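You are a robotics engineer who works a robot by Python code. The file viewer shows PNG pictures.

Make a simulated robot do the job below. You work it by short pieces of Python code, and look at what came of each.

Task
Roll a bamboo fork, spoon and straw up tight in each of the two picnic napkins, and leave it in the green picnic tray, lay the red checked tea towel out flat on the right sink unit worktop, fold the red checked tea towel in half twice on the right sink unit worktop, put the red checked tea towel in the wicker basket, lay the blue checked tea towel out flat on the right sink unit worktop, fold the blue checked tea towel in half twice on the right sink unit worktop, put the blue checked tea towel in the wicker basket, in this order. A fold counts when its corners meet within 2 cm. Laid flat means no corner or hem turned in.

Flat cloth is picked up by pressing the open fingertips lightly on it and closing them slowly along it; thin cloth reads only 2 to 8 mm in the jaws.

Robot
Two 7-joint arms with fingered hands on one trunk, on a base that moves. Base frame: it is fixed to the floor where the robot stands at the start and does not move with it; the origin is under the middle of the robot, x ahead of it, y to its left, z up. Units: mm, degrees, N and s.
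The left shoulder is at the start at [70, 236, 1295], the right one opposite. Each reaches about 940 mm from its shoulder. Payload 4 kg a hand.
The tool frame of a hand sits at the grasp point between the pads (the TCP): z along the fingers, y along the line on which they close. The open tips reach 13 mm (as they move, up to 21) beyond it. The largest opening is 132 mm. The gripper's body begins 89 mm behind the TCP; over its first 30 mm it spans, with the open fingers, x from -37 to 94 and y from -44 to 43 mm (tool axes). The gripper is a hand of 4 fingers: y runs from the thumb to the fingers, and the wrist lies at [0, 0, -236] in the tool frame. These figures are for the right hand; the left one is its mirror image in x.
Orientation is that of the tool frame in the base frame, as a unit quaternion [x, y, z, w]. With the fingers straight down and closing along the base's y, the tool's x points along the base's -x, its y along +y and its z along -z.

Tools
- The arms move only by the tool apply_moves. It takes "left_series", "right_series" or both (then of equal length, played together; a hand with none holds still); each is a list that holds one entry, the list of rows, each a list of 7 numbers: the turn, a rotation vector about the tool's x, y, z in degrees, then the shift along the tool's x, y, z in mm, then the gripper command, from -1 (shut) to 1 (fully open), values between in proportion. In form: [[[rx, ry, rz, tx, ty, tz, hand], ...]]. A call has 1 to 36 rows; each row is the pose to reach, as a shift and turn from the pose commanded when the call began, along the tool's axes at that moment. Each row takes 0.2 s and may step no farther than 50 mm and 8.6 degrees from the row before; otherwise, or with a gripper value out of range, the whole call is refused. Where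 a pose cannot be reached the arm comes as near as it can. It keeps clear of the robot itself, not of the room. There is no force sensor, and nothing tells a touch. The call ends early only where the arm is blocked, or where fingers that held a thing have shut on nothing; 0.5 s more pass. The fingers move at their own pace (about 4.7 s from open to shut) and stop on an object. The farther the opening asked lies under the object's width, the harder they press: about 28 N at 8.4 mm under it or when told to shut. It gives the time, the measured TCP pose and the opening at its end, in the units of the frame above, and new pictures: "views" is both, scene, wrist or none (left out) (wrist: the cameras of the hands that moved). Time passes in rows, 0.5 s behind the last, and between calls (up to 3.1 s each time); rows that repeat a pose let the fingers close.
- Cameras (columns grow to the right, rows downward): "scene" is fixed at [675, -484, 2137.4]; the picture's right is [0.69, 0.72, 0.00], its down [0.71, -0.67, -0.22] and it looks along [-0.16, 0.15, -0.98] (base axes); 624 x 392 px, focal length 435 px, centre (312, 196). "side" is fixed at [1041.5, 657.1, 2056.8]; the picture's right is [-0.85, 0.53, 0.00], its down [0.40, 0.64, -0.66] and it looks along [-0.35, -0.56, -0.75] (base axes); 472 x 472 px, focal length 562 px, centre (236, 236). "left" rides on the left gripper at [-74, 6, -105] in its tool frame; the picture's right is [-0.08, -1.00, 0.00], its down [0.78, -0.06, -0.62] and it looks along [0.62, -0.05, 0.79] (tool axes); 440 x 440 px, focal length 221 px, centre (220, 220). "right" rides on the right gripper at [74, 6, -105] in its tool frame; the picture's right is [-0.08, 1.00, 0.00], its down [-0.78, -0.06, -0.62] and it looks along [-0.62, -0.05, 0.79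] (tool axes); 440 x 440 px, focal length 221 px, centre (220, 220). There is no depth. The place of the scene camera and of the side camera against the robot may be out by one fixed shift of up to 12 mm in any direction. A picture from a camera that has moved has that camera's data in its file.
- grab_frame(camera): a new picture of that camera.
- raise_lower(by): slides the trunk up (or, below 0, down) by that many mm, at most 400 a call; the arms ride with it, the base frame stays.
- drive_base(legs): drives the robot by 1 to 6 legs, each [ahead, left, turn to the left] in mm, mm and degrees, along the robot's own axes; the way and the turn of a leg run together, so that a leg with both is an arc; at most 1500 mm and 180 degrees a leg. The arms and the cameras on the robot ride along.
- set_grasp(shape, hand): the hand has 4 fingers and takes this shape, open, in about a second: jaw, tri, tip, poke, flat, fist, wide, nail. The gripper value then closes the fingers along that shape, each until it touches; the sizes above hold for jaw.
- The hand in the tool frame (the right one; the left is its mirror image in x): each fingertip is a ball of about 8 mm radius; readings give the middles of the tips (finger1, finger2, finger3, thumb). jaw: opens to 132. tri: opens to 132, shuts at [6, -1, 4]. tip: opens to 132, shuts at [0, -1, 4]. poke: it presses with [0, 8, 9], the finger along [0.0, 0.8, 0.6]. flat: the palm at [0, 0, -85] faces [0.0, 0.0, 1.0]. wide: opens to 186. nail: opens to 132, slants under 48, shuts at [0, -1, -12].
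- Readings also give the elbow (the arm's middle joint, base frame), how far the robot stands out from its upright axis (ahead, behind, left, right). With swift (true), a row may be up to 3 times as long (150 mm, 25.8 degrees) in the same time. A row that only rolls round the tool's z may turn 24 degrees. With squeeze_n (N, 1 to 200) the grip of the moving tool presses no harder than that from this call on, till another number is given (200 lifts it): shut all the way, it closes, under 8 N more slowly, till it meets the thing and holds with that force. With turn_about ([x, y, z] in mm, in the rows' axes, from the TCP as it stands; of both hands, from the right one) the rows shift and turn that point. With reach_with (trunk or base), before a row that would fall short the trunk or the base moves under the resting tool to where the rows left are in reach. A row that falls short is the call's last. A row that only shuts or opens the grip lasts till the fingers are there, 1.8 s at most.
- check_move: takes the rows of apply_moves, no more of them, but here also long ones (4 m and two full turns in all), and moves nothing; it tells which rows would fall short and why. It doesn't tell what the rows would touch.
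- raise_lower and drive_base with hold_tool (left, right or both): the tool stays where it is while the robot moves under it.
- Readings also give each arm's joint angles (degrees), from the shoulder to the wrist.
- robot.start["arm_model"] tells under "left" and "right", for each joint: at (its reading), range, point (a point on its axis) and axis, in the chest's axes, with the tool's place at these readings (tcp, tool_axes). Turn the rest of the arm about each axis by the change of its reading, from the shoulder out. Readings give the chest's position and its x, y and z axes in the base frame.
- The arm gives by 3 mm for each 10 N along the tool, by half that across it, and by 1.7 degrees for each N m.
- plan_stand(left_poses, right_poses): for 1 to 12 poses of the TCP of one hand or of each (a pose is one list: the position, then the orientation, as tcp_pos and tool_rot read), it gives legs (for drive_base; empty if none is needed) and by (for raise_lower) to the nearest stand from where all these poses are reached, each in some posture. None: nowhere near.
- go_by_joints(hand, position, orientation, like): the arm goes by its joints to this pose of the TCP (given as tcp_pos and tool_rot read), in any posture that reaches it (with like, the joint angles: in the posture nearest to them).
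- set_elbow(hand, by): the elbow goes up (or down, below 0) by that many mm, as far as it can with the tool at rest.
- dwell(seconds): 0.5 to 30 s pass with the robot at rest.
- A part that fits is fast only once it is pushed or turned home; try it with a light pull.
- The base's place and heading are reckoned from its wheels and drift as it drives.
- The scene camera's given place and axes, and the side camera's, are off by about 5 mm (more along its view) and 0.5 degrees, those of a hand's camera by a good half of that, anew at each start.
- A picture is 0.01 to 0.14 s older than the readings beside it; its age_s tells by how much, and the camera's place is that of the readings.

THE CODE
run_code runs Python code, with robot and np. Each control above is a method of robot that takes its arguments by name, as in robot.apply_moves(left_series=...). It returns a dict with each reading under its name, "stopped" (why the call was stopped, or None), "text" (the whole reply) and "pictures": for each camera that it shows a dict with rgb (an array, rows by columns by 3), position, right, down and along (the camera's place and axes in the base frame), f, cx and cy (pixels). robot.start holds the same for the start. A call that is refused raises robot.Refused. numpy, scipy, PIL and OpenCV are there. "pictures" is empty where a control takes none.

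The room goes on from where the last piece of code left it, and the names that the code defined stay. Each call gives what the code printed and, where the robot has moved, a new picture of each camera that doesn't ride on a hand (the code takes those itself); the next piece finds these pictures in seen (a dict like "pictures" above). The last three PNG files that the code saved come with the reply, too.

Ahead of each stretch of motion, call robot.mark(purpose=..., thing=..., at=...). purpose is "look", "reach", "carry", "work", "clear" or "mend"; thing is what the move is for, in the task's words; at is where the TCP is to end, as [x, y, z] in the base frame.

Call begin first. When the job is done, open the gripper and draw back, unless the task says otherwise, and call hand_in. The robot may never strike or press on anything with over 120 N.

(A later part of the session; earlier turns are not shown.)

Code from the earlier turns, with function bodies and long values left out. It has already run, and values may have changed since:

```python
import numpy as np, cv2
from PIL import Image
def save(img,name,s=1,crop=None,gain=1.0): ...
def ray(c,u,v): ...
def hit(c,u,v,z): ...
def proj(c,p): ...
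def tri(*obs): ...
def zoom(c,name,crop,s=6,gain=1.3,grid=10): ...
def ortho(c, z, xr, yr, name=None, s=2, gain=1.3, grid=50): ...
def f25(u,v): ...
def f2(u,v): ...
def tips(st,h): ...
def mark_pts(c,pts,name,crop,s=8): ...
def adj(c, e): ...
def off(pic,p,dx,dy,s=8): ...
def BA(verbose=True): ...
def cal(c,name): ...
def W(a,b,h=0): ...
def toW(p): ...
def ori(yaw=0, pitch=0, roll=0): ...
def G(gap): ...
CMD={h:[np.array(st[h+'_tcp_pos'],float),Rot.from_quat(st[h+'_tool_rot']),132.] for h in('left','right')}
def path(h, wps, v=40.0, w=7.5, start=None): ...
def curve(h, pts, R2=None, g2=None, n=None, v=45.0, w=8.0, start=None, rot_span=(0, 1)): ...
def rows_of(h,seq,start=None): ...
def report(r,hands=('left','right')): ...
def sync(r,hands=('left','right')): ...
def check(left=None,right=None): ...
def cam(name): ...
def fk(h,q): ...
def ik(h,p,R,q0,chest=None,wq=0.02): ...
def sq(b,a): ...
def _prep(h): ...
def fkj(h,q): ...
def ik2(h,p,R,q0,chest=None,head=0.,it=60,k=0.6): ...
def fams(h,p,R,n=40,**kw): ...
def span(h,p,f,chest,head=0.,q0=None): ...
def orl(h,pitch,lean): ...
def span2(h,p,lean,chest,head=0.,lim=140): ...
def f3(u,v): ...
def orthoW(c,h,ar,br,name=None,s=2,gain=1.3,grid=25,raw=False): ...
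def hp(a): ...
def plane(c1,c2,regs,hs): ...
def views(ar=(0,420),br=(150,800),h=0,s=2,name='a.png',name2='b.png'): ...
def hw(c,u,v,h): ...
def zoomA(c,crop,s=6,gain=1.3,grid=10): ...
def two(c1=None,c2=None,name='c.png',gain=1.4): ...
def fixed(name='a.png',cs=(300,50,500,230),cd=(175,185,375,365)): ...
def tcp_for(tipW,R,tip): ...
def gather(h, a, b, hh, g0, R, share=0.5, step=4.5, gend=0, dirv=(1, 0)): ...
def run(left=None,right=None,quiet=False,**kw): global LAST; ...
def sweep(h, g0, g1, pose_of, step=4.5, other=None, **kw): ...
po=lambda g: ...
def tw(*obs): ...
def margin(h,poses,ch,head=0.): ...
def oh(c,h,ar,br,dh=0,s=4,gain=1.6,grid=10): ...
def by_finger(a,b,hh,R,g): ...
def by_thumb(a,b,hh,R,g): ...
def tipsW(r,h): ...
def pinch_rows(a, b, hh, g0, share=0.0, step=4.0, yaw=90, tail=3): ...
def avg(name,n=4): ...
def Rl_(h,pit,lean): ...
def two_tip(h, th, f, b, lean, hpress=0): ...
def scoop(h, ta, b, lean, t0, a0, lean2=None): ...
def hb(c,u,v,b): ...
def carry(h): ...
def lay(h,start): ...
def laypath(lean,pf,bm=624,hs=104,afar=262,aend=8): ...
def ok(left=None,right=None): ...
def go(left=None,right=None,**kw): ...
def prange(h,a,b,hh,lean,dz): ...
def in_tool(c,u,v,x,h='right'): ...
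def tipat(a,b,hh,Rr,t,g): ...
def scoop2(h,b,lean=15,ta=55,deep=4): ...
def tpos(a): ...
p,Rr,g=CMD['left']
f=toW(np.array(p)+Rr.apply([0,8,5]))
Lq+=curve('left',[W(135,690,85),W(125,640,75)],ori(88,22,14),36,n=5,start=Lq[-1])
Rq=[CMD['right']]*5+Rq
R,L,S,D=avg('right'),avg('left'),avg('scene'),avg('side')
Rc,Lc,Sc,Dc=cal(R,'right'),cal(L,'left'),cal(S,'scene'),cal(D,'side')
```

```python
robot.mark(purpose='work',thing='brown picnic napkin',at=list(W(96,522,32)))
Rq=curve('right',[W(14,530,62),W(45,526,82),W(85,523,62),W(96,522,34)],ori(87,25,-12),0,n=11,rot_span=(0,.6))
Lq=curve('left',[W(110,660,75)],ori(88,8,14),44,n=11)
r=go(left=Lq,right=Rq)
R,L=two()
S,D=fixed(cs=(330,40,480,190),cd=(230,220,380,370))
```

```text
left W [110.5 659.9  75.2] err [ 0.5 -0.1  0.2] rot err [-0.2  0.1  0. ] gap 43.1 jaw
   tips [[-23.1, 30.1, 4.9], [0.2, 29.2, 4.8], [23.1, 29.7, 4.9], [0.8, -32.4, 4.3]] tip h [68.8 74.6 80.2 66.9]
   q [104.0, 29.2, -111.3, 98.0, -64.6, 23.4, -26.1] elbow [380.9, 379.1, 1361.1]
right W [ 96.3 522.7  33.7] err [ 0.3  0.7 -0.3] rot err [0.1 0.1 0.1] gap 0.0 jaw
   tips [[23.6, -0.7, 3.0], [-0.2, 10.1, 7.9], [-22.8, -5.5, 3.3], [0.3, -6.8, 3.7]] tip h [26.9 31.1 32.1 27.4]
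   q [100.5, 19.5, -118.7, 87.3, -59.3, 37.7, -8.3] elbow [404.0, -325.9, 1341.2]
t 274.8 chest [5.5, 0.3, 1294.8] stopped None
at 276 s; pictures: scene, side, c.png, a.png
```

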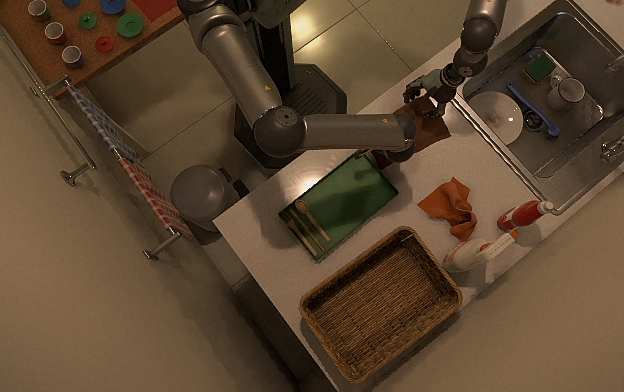

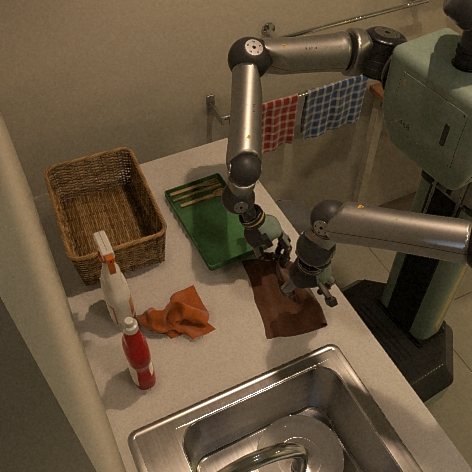

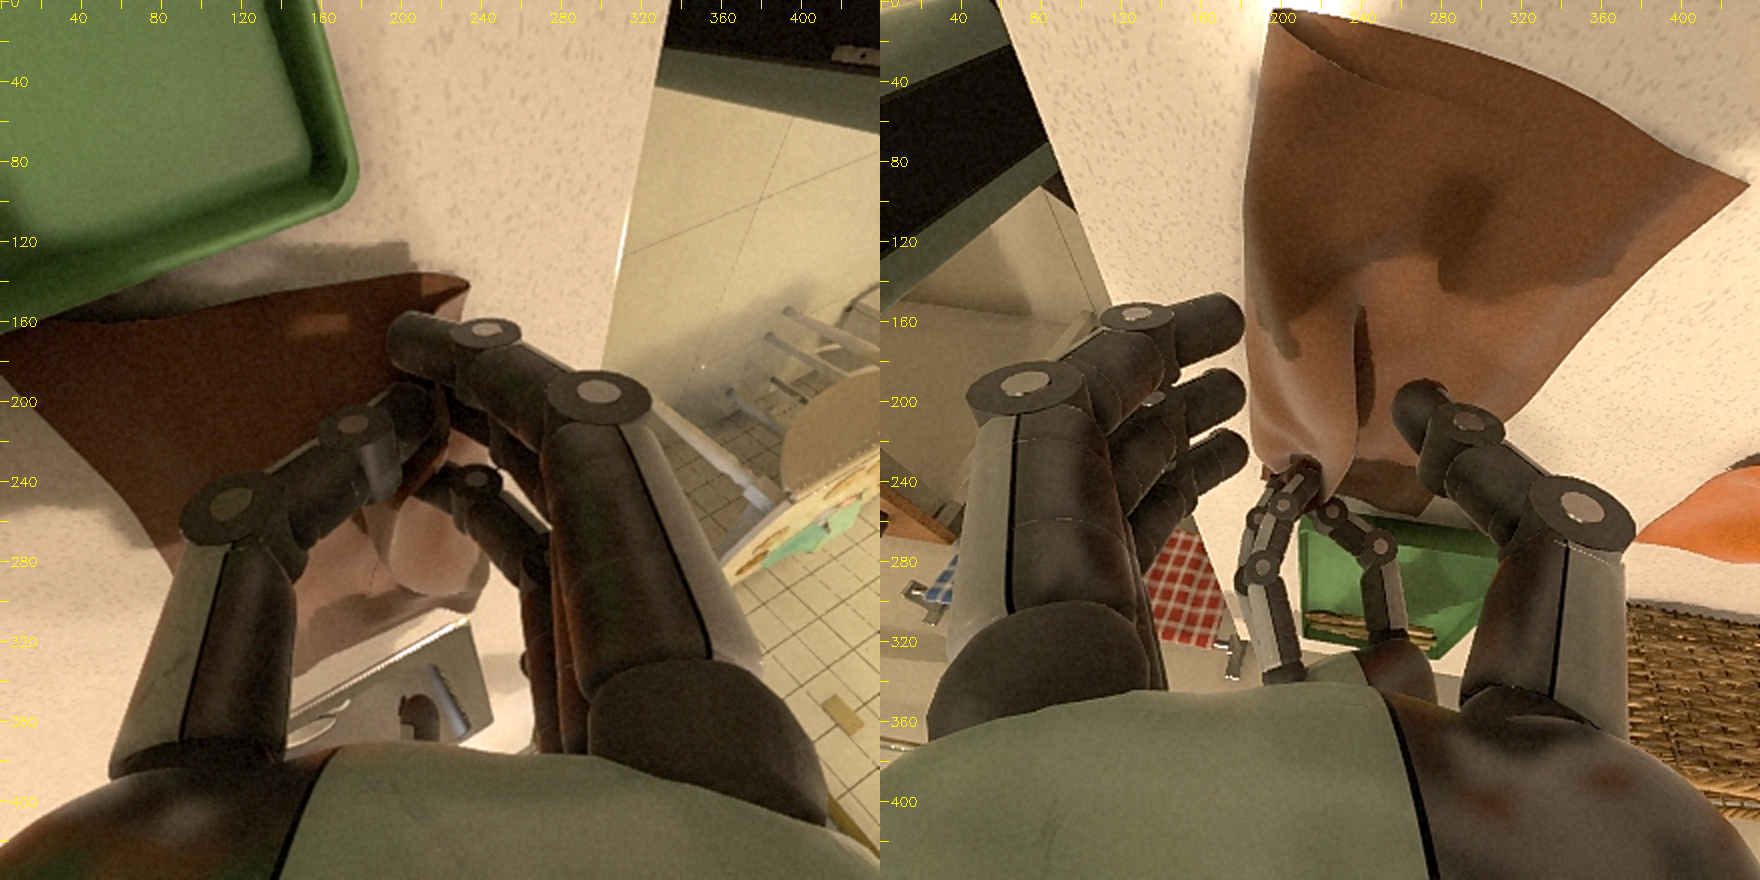

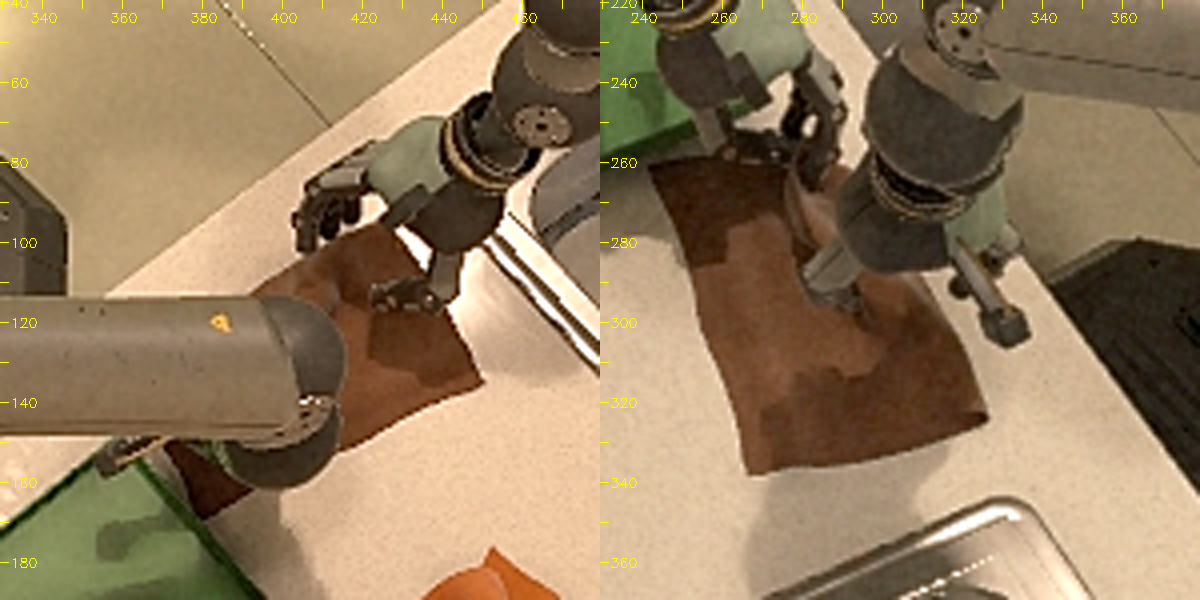

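```python
p,Rr,g=CMD['right']; f=toW(np.array(p)+Rr.apply([0,8,5])); print(f)
Rr2=ori(87,8,-12)
Rq=[]
for i,(da,dh,g) in enumerate([(5,-2,0),(10,-3,6),(13,-4,12),(15,-5,18),(16,-5,24),(17,-4,30),(18,0,36),(18,12,42),(16,30,46)]):
    Rq.append(by_finger(f[0]+da,f[1],f[2]+dh,ori(87,25-17*min(1,(i+1)/6),-12),g))
Rq+=curve('right',[W(115,540,80),W(95,565,72)],ori(87,0,-12),50,n=4,start=Rq[-1])
robot.mark(purpose='clear',thing='brown picnic napkin',at=list(W(95,565,72)))
r=go(right=Rq)
R,L=two(); Rc,Lc=cal(R,'right'),cal(L,'left')
S,D=fixed(cs=(330,40,480,190),cd=(230,220,380,370))
Image.fromarray(np.hstack([oh(R,'right',(20,240),(460,770),4,s=2.8,gain=1.8,grid=20),oh(L,'left',(20,240),(460,770),4,s=2.8,gain=1.8,grid=20)])).save('b.png')
```

```text
[ 86.72934796 523.44909677  33.02269283]
right W [ 95.4 565.9  72.5] err [0.4 0.9 0.5] rot err [-0.   0.2  0.2] gap 48.2 jaw
   tips [[23.0, 32.9, 5.5], [-0.4, 32.5, 4.9], [-23.0, 32.7, 5.8], [0.1, -33.3, 4.6]] tip h [62.8 68.2 71.9 67.6]
   q [107.8, 20.2, -113.3, 108.4, -56.8, 9.7, 7.7] elbow [394.1, -329.0, 1385.0]
t 279.1 chest [5.3, 0.5, 1294.0] stopped None
at 279 s; pictures: scene, side, c.png, a.png, b.png
```

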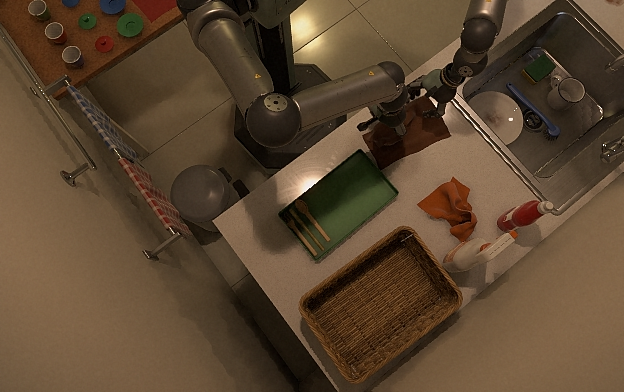

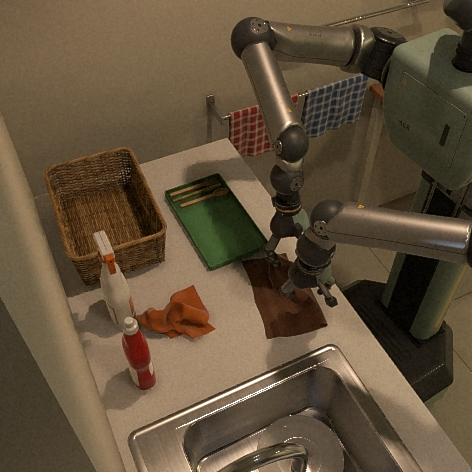

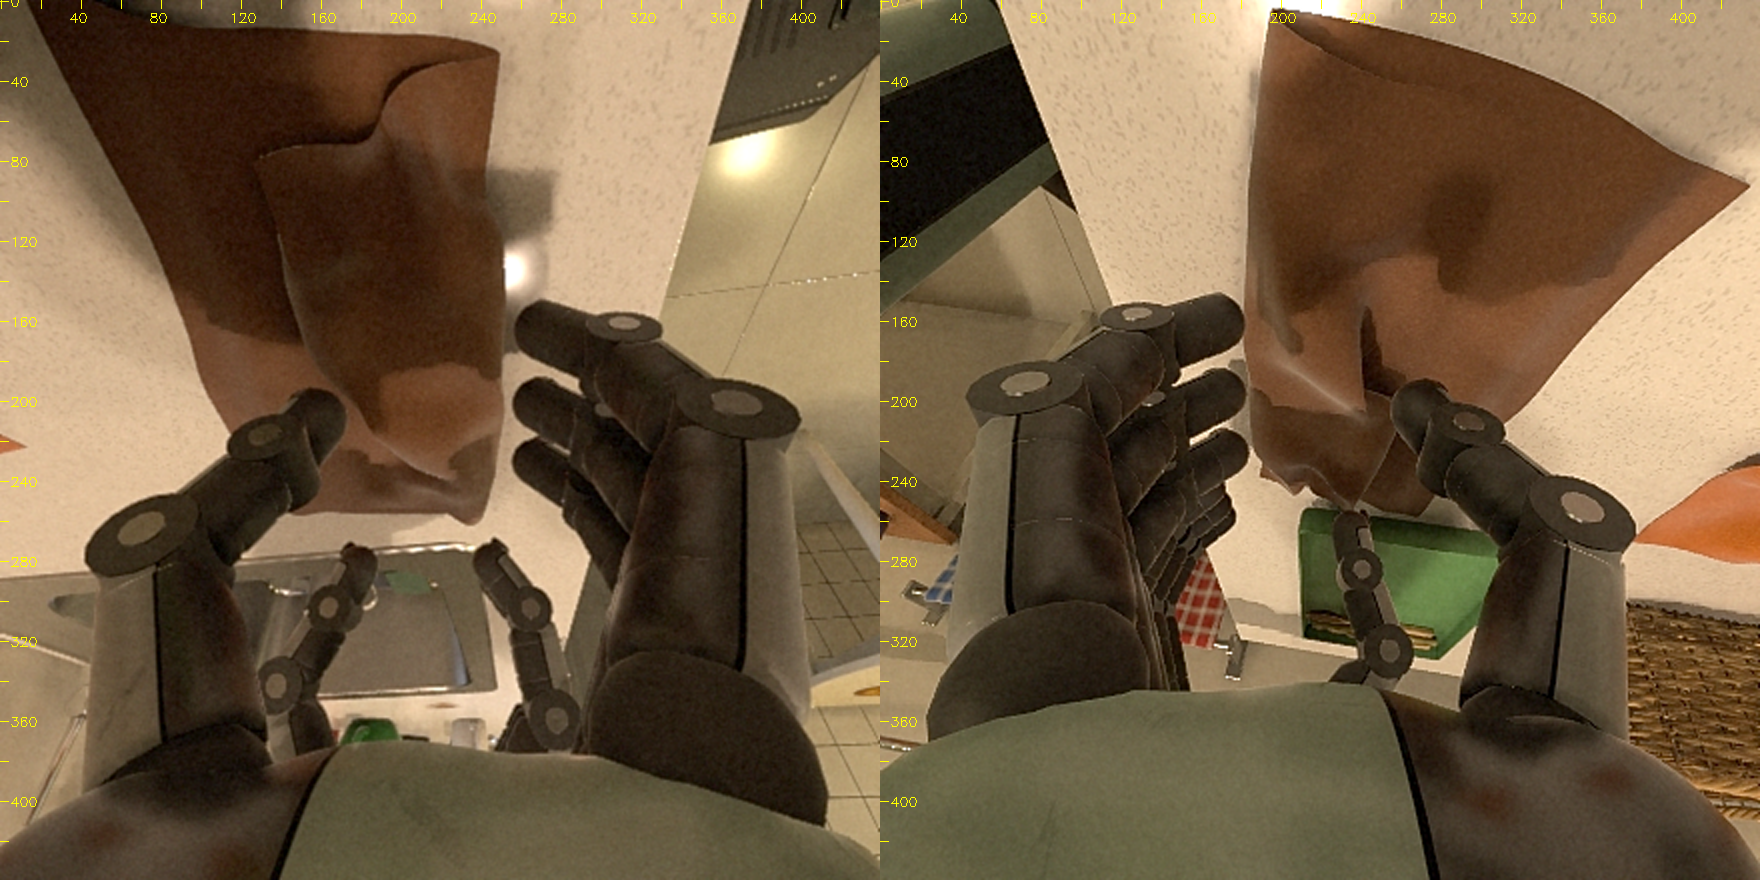

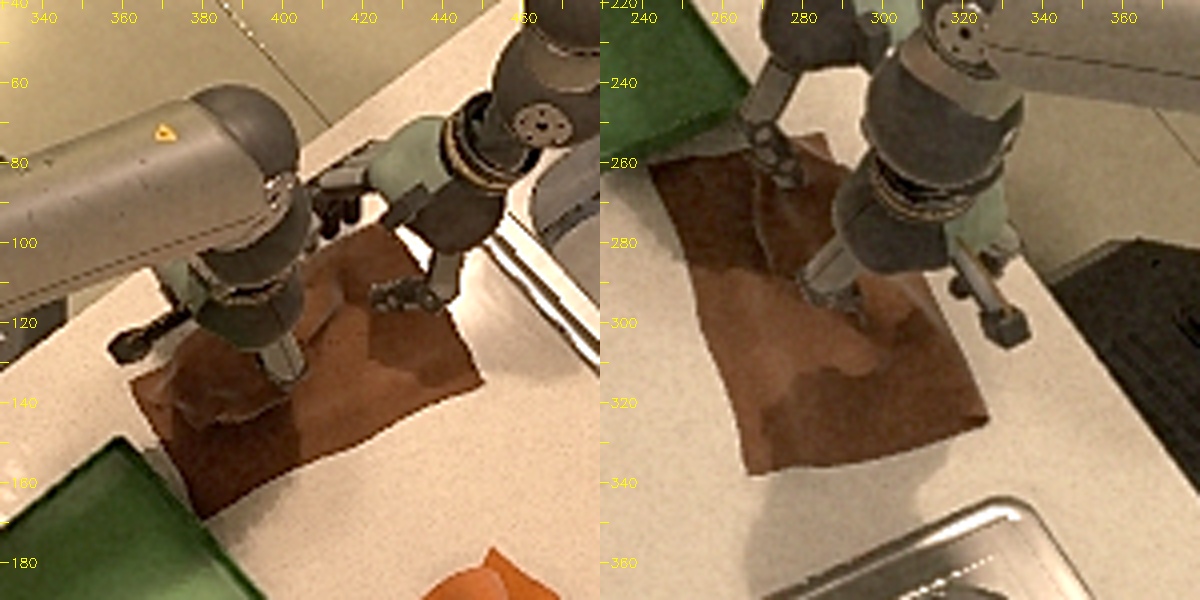

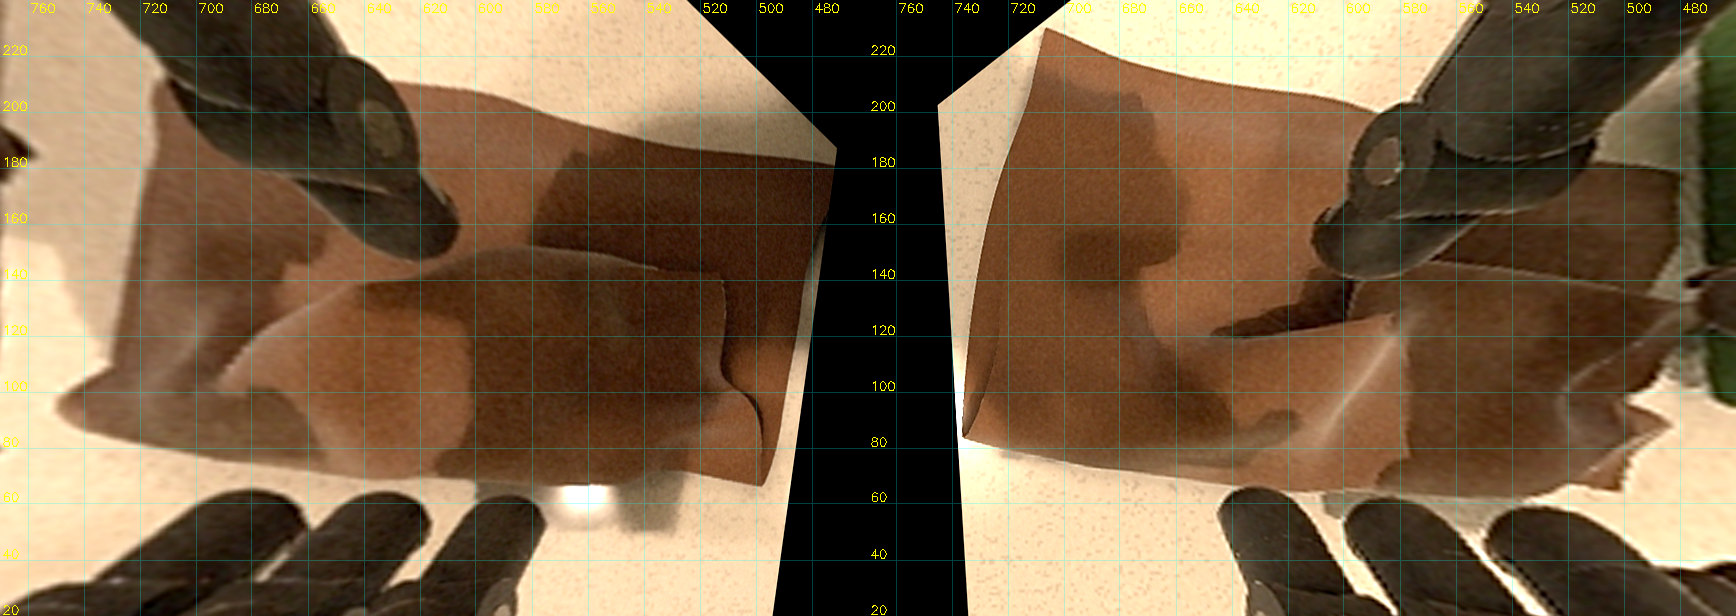

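```python
YW=87
def at_c(h,a,b,hh,pit,lean,g,yaw=None):
    # pose with the middle between the tips at (a,b,hh)
    Rr=ori(YW if yaw is None else yaw,pit,lean if h=='left' else -lean)
    return (W(a,b,hh)-Rr.apply([0,-1,4.5]),Rr,float(g))
pl=at_c('left',94,646,8.3,1,2,56)
Lq=curve('left',[W(98,648,62),W(94,646,35),pl[0]],pl[1],56,n=8,rot_span=(0,.7))
pr=at_c('right',70,552,70,-35,18,50)
Rq=curve('right',[pr[0]],pr[1],50,n=6)
robot.mark(purpose='reach',thing='brown picnic napkin',at=list(pl[0]))
r=go(left=Lq,right=Rq); print(tipsW(r,'left'))
L1=cam('left'); R1=cam('right')
r=run(left=[(pl[0],pl[1],0.)],squeeze_n=8); print(tipsW(r,'left'))
R,L=two()
two(R1,L1,name='b.png')
S,D=fixed(cs=(330,40,480,190),cd=(230,220,380,370))
```

```text
left W [ 93.1 645.9  13. ] err [-0.  -0.3  0.2] rot err [0.2 0.2 0. ] gap 55.0 jaw
   tips [[-23.2, 35.9, 4.8], [0.1, 36.7, 5.0], [22.9, 36.0, 5.1], [-1.0, -36.3, 3.6]] tip h [7.7 8.5 9.3 8.9]
   q [100.7, 20.9, -114.8, 103.3, -65.5, 6.2, -17.4] elbow [401.0, 333.0, 1344.0]
right W [ 66.5 550.6  73.3] err [-0.3 -0.   0.4] rot err [ 0.1 -0.1 -0. ] gap 48.4 jaw
   tips [[23.0, 32.9, 5.5], [-0.4, 32.5, 4.9], [-23.0, 32.7, 5.8], [0.1, -33.3, 4.6]] tip h [44.  51.4 57.  88.4]
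   q [108.7, 16.1, -120.2, 136.3, -60.4, -43.5, 27.3] elbow [398.0, -306.1, 1389.2]
t 281.0 chest [4.9, 0.0, 1294.2] stopped None
[[ 58.4 670.7   7.7]
 [ 56.3 647.5   8.5]
 [ 55.8 624.7   9.3]
 [129.3 644.8   8.9]]
left W [ 92.6 645.6  13. ] err [-0.5 -0.6  0.2] rot err [0.2 0.  0. ] gap 11.9 jaw
   tips [[-23.4, -0.4, 3.8], [-0.1, -1.5, 4.3], [23.0, 0.4, 4.7], [0.4, -22.9, 1.9]] tip h [ 8.3  8.7  9.1 10.8]
   q [100.7, 20.8, -114.8, 103.3, -65.6, 6.3, -17.2] elbow [402.1, 332.0, 1343.8]
t 284.6 chest [5.0, 0.0, 1294.1] stopped None
[[ 94.1 668.8   8.3]
 [ 94.  645.5   8.7]
 [ 90.9 622.5   9.1]
 [115.4 643.9  10.8]]
at 286 s; pictures: scene, side, c.png, b.png, a.png
```

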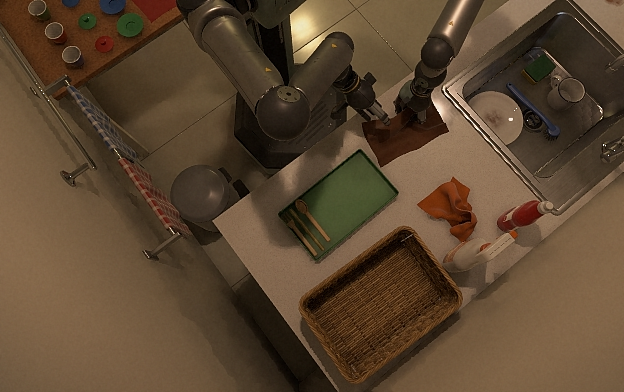

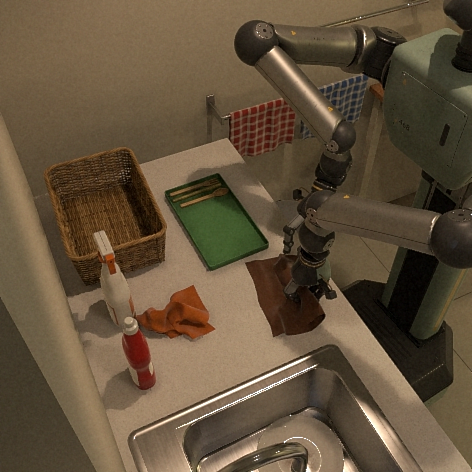

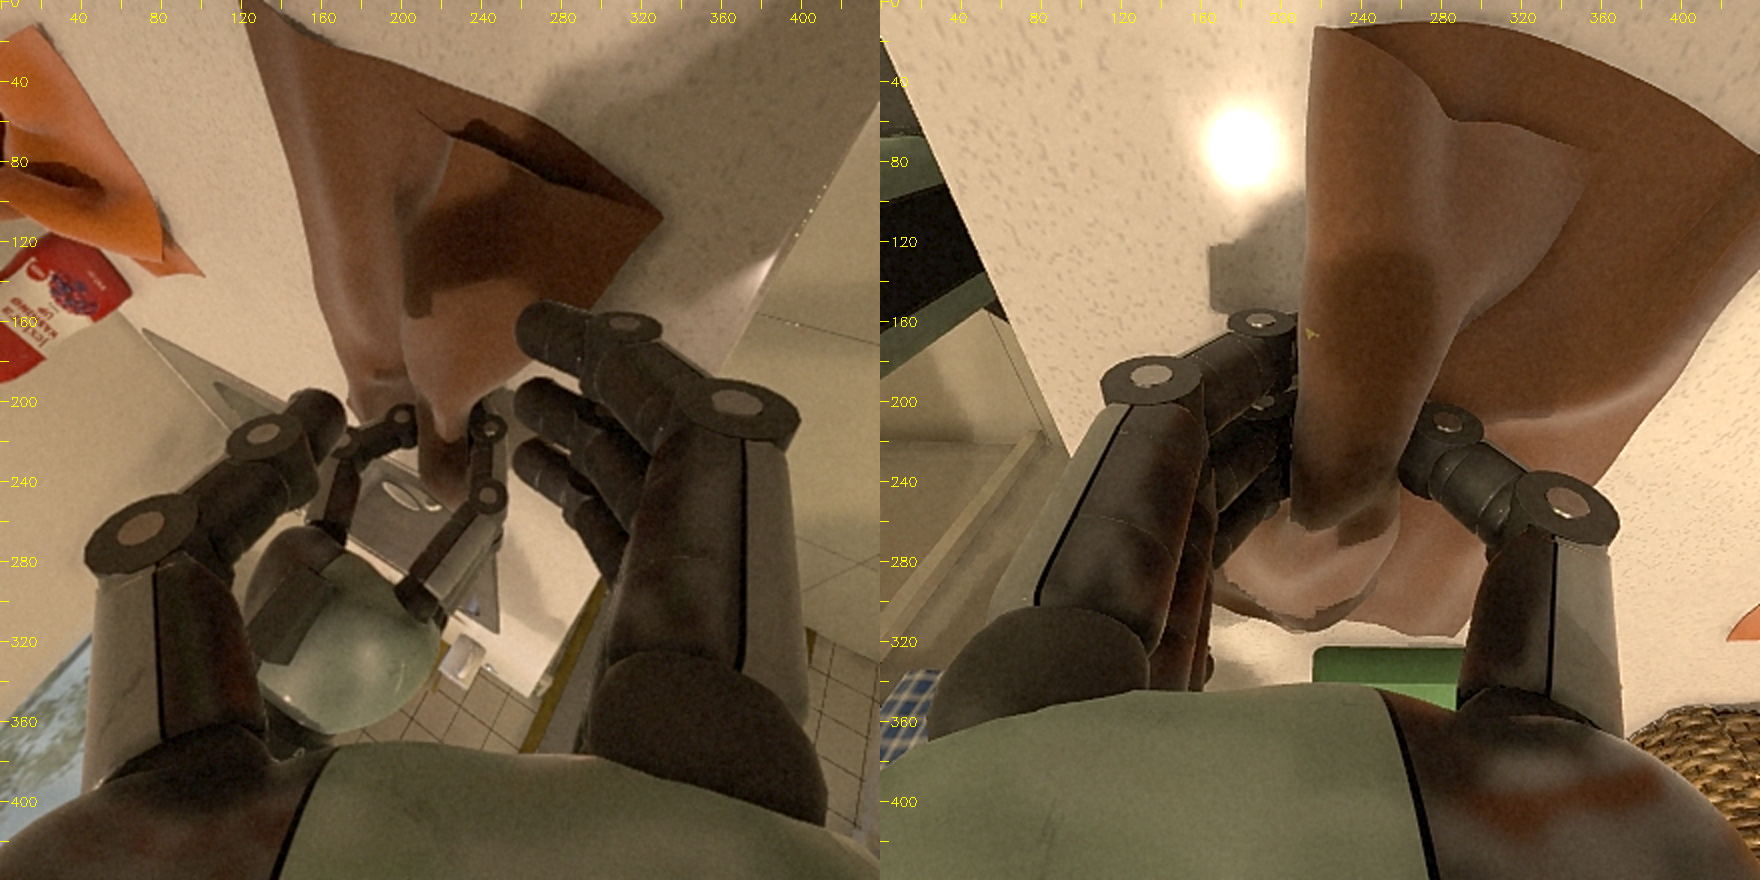

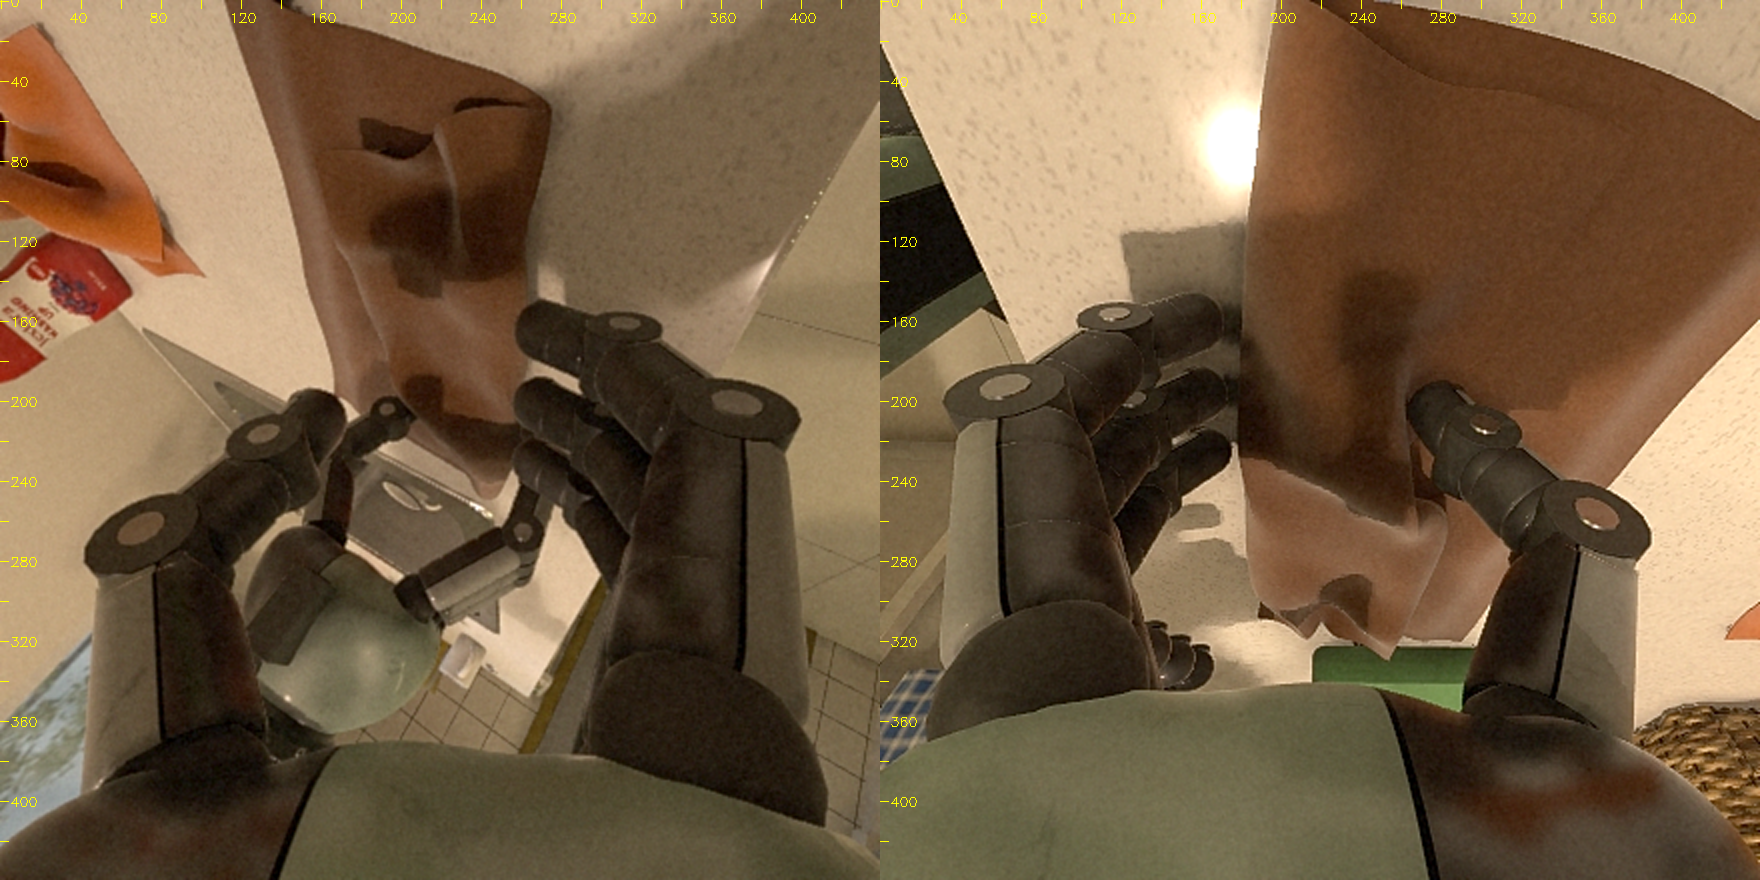

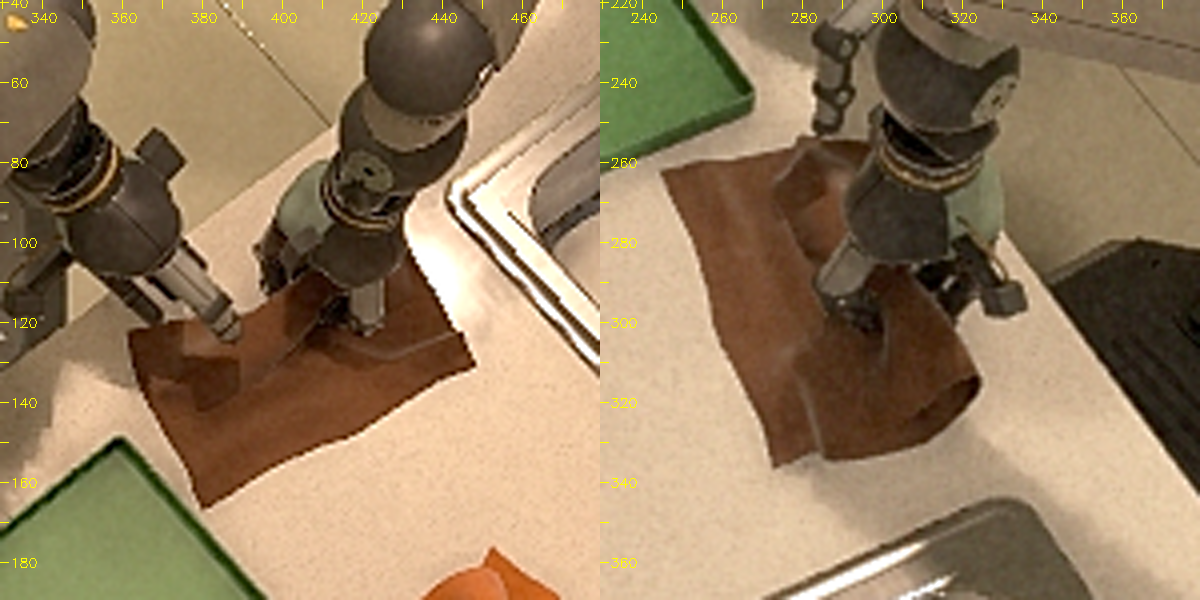

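```python
R,L,S,D=avg('right'),avg('left'),avg('scene'),avg('side'); Rc,Lc,Sc,Dc=cal(R,'right'),cal(L,'left'),cal(S,'scene'),cal(D,'side')
Image.fromarray(np.hstack([zoomA(R,(150,30,340,270),4,2.4),zoomA(L,(150,100,340,340),4,2.2)])).save('a.png')
Image.fromarray(np.hstack([np.array(orthoW(c,hh,(10,240),(460,770),None,s=2.8,gain=1.7,grid=20)) for c,hh in((Sc,6),(Dc,6))])).save('b.png')
print(in_tool(Lc,215,167,-25,'left'),in_tool(Lc,215,167,-35,'left'),in_tool(Lc,215,167,-45,'left'))
print(hw(Rc,331,108,6),hw(Rc,210,55,20),hw(Rc,225,68,15))
```

```text
[-25.    3.5  -2.4] [-35.    3.8 -24.2] [-45.    4.1 -46.1]
[ 31.7 519.9   6. ] [ 96.7 496.   20. ] [ 91.3 503.7  15. ]
at 286 s; pictures: a.png, b.png
```

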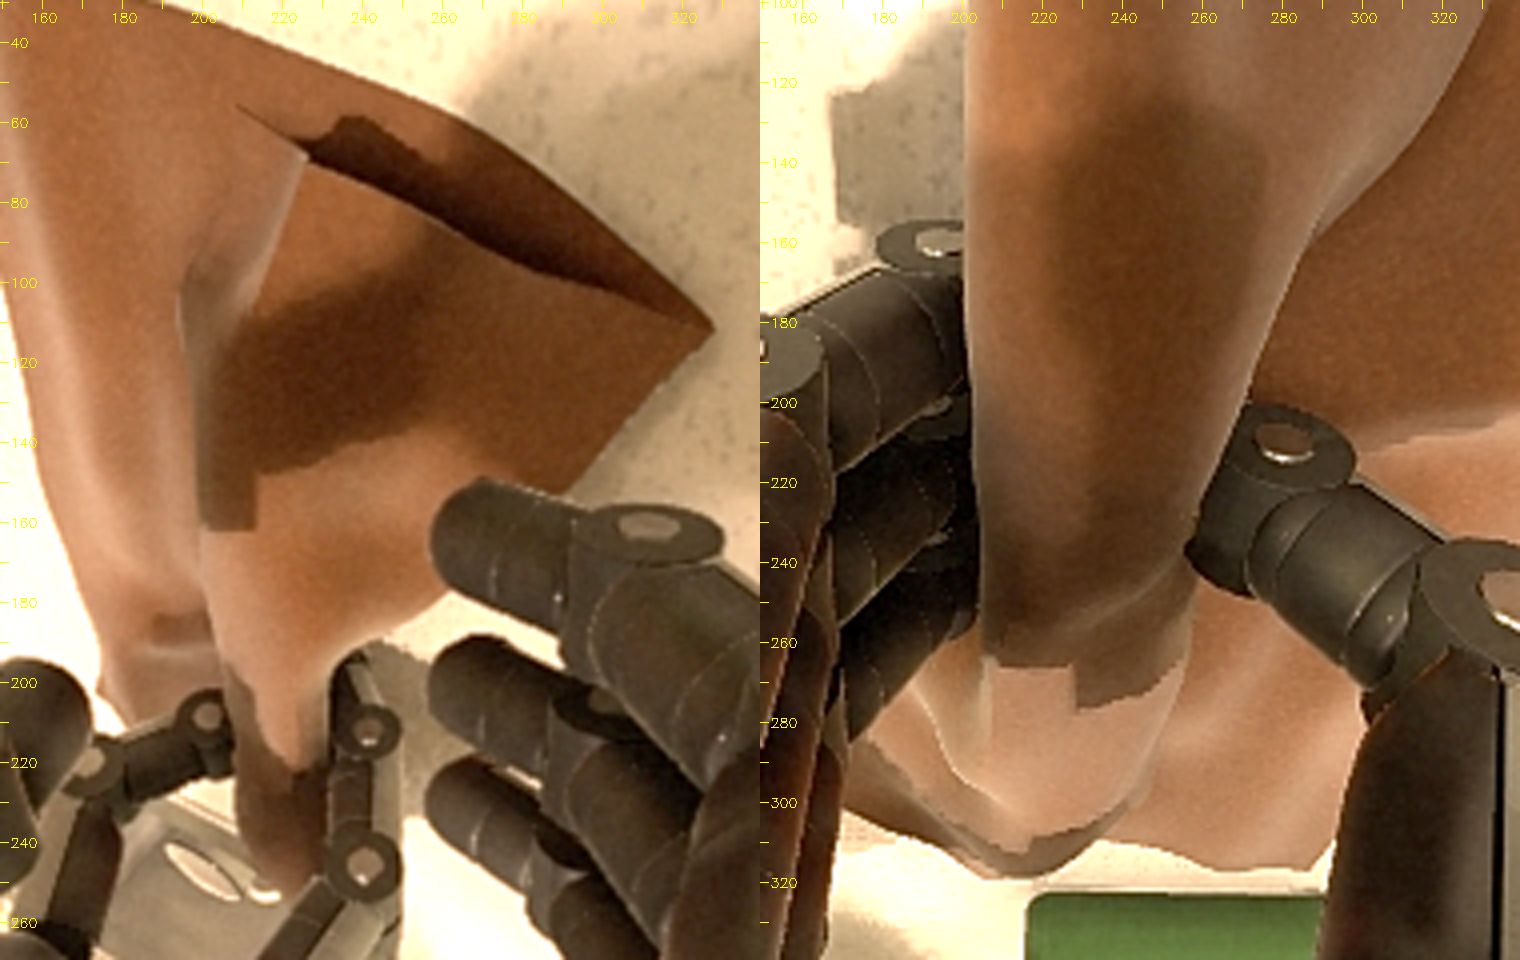

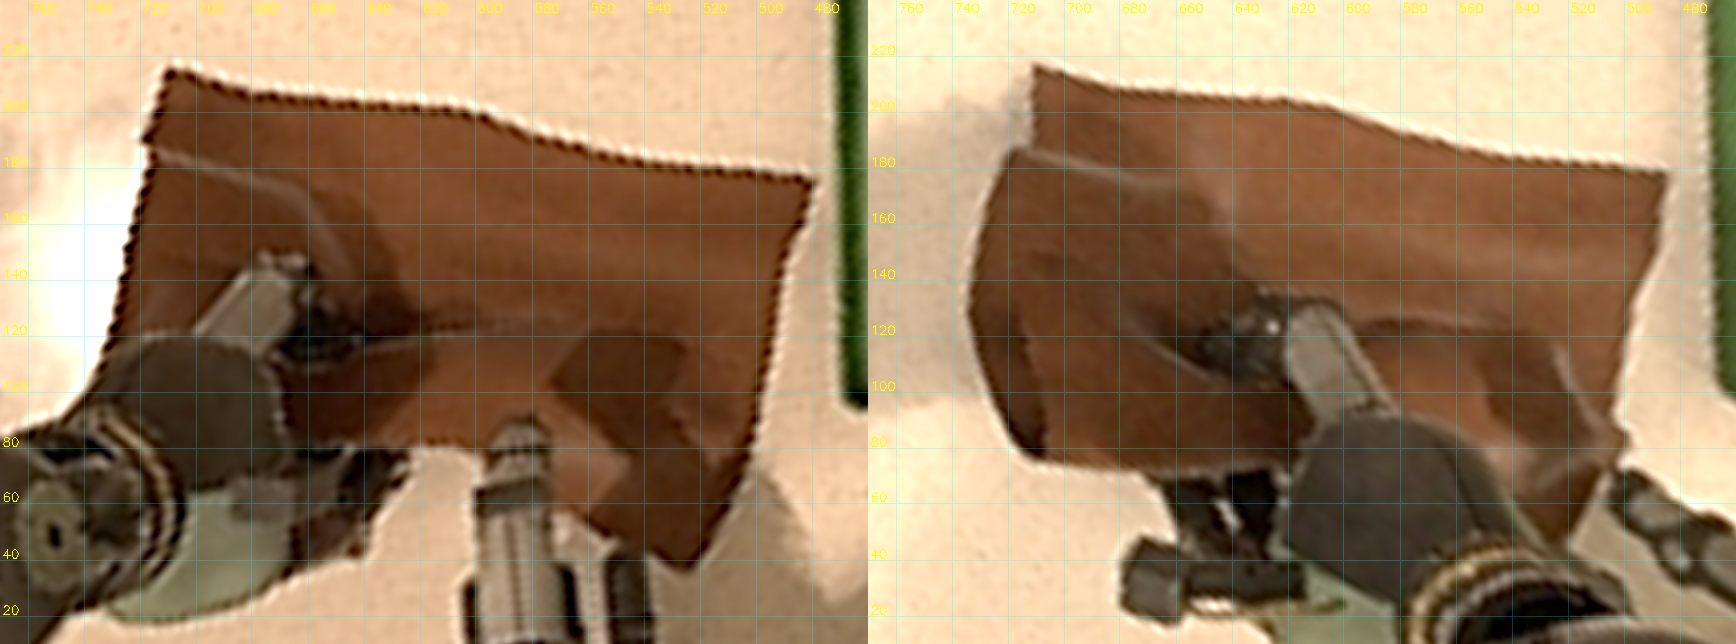

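```python
robot.mark(purpose='mend',thing='brown picnic napkin',at=list(W(90,650,70)))
Rr=pl[1]
Lq=[by_thumb(a,645,hh,Rr,g) for a,hh,g in[(112,9.5,14),(112,9.5,20),(112,9.5,26),(112,10,32),(112,11,38),(113,14,44),(115,24,50),(118,45,52)]]
Lq+=curve('left',[W(90,665,80)],ori(87,5,12),40,n=3,start=Lq[-1])
pr=at_c('right',75,545,72,0,12,40)
Rq=[CMD['right']]*3+curve('right',[pr[0]],pr[1],40,n=7)
r=go(left=Lq,right=Rq)
R,L=two(); Rc,Lc=cal(R,'right'),cal(L,'left')
S,D=fixed(cs=(330,40,480,190),cd=(230,220,380,370))
Image.fromarray(np.hstack([oh(R,'right',(10,230),(460,770),4,s=2.8,gain=1.8,grid=20),oh(L,'left',(10,230),(460,770),4,s=2.8,gain=1.8,grid=20)])).save('b.png')
```

```text
left W [ 90.3 665.1  80.5] err [0.3 0.1 0.5] rot err [ 0.1 -0.   0. ] gap 39.2 jaw
   tips [[-23.5, 28.4, 5.6], [0.2, 27.1, 5.0], [22.7, 28.5, 5.3], [-0.1, -28.9, 3.7]] tip h [72.2 77.7 82.3 74.7]
   q [105.8, 32.0, -110.7, 106.3, -64.8, 18.1, -22.9] elbow [372.1, 394.9, 1368.0]
right W [ 74.3 544.6  76.8] err [0.3 0.5 0.4] rot err [ 0.  -0.  -0.2] gap 40.7 jaw
   tips [[23.5, 28.2, 5.4], [0.2, 27.6, 5.0], [-22.8, 27.5, 6.0], [-0.1, -30.3, 3.2]] tip h [66.9 72.1 75.9 73.4]
   q [109.6, 24.0, -114.0, 115.0, -56.2, 8.2, 9.6] elbow [384.0, -350.2, 1392.1]
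t 288.5 chest [5.1, -0.2, 1293.8] stopped None
at 288 s; pictures: scene, side, c.png, a.png, b.png
```

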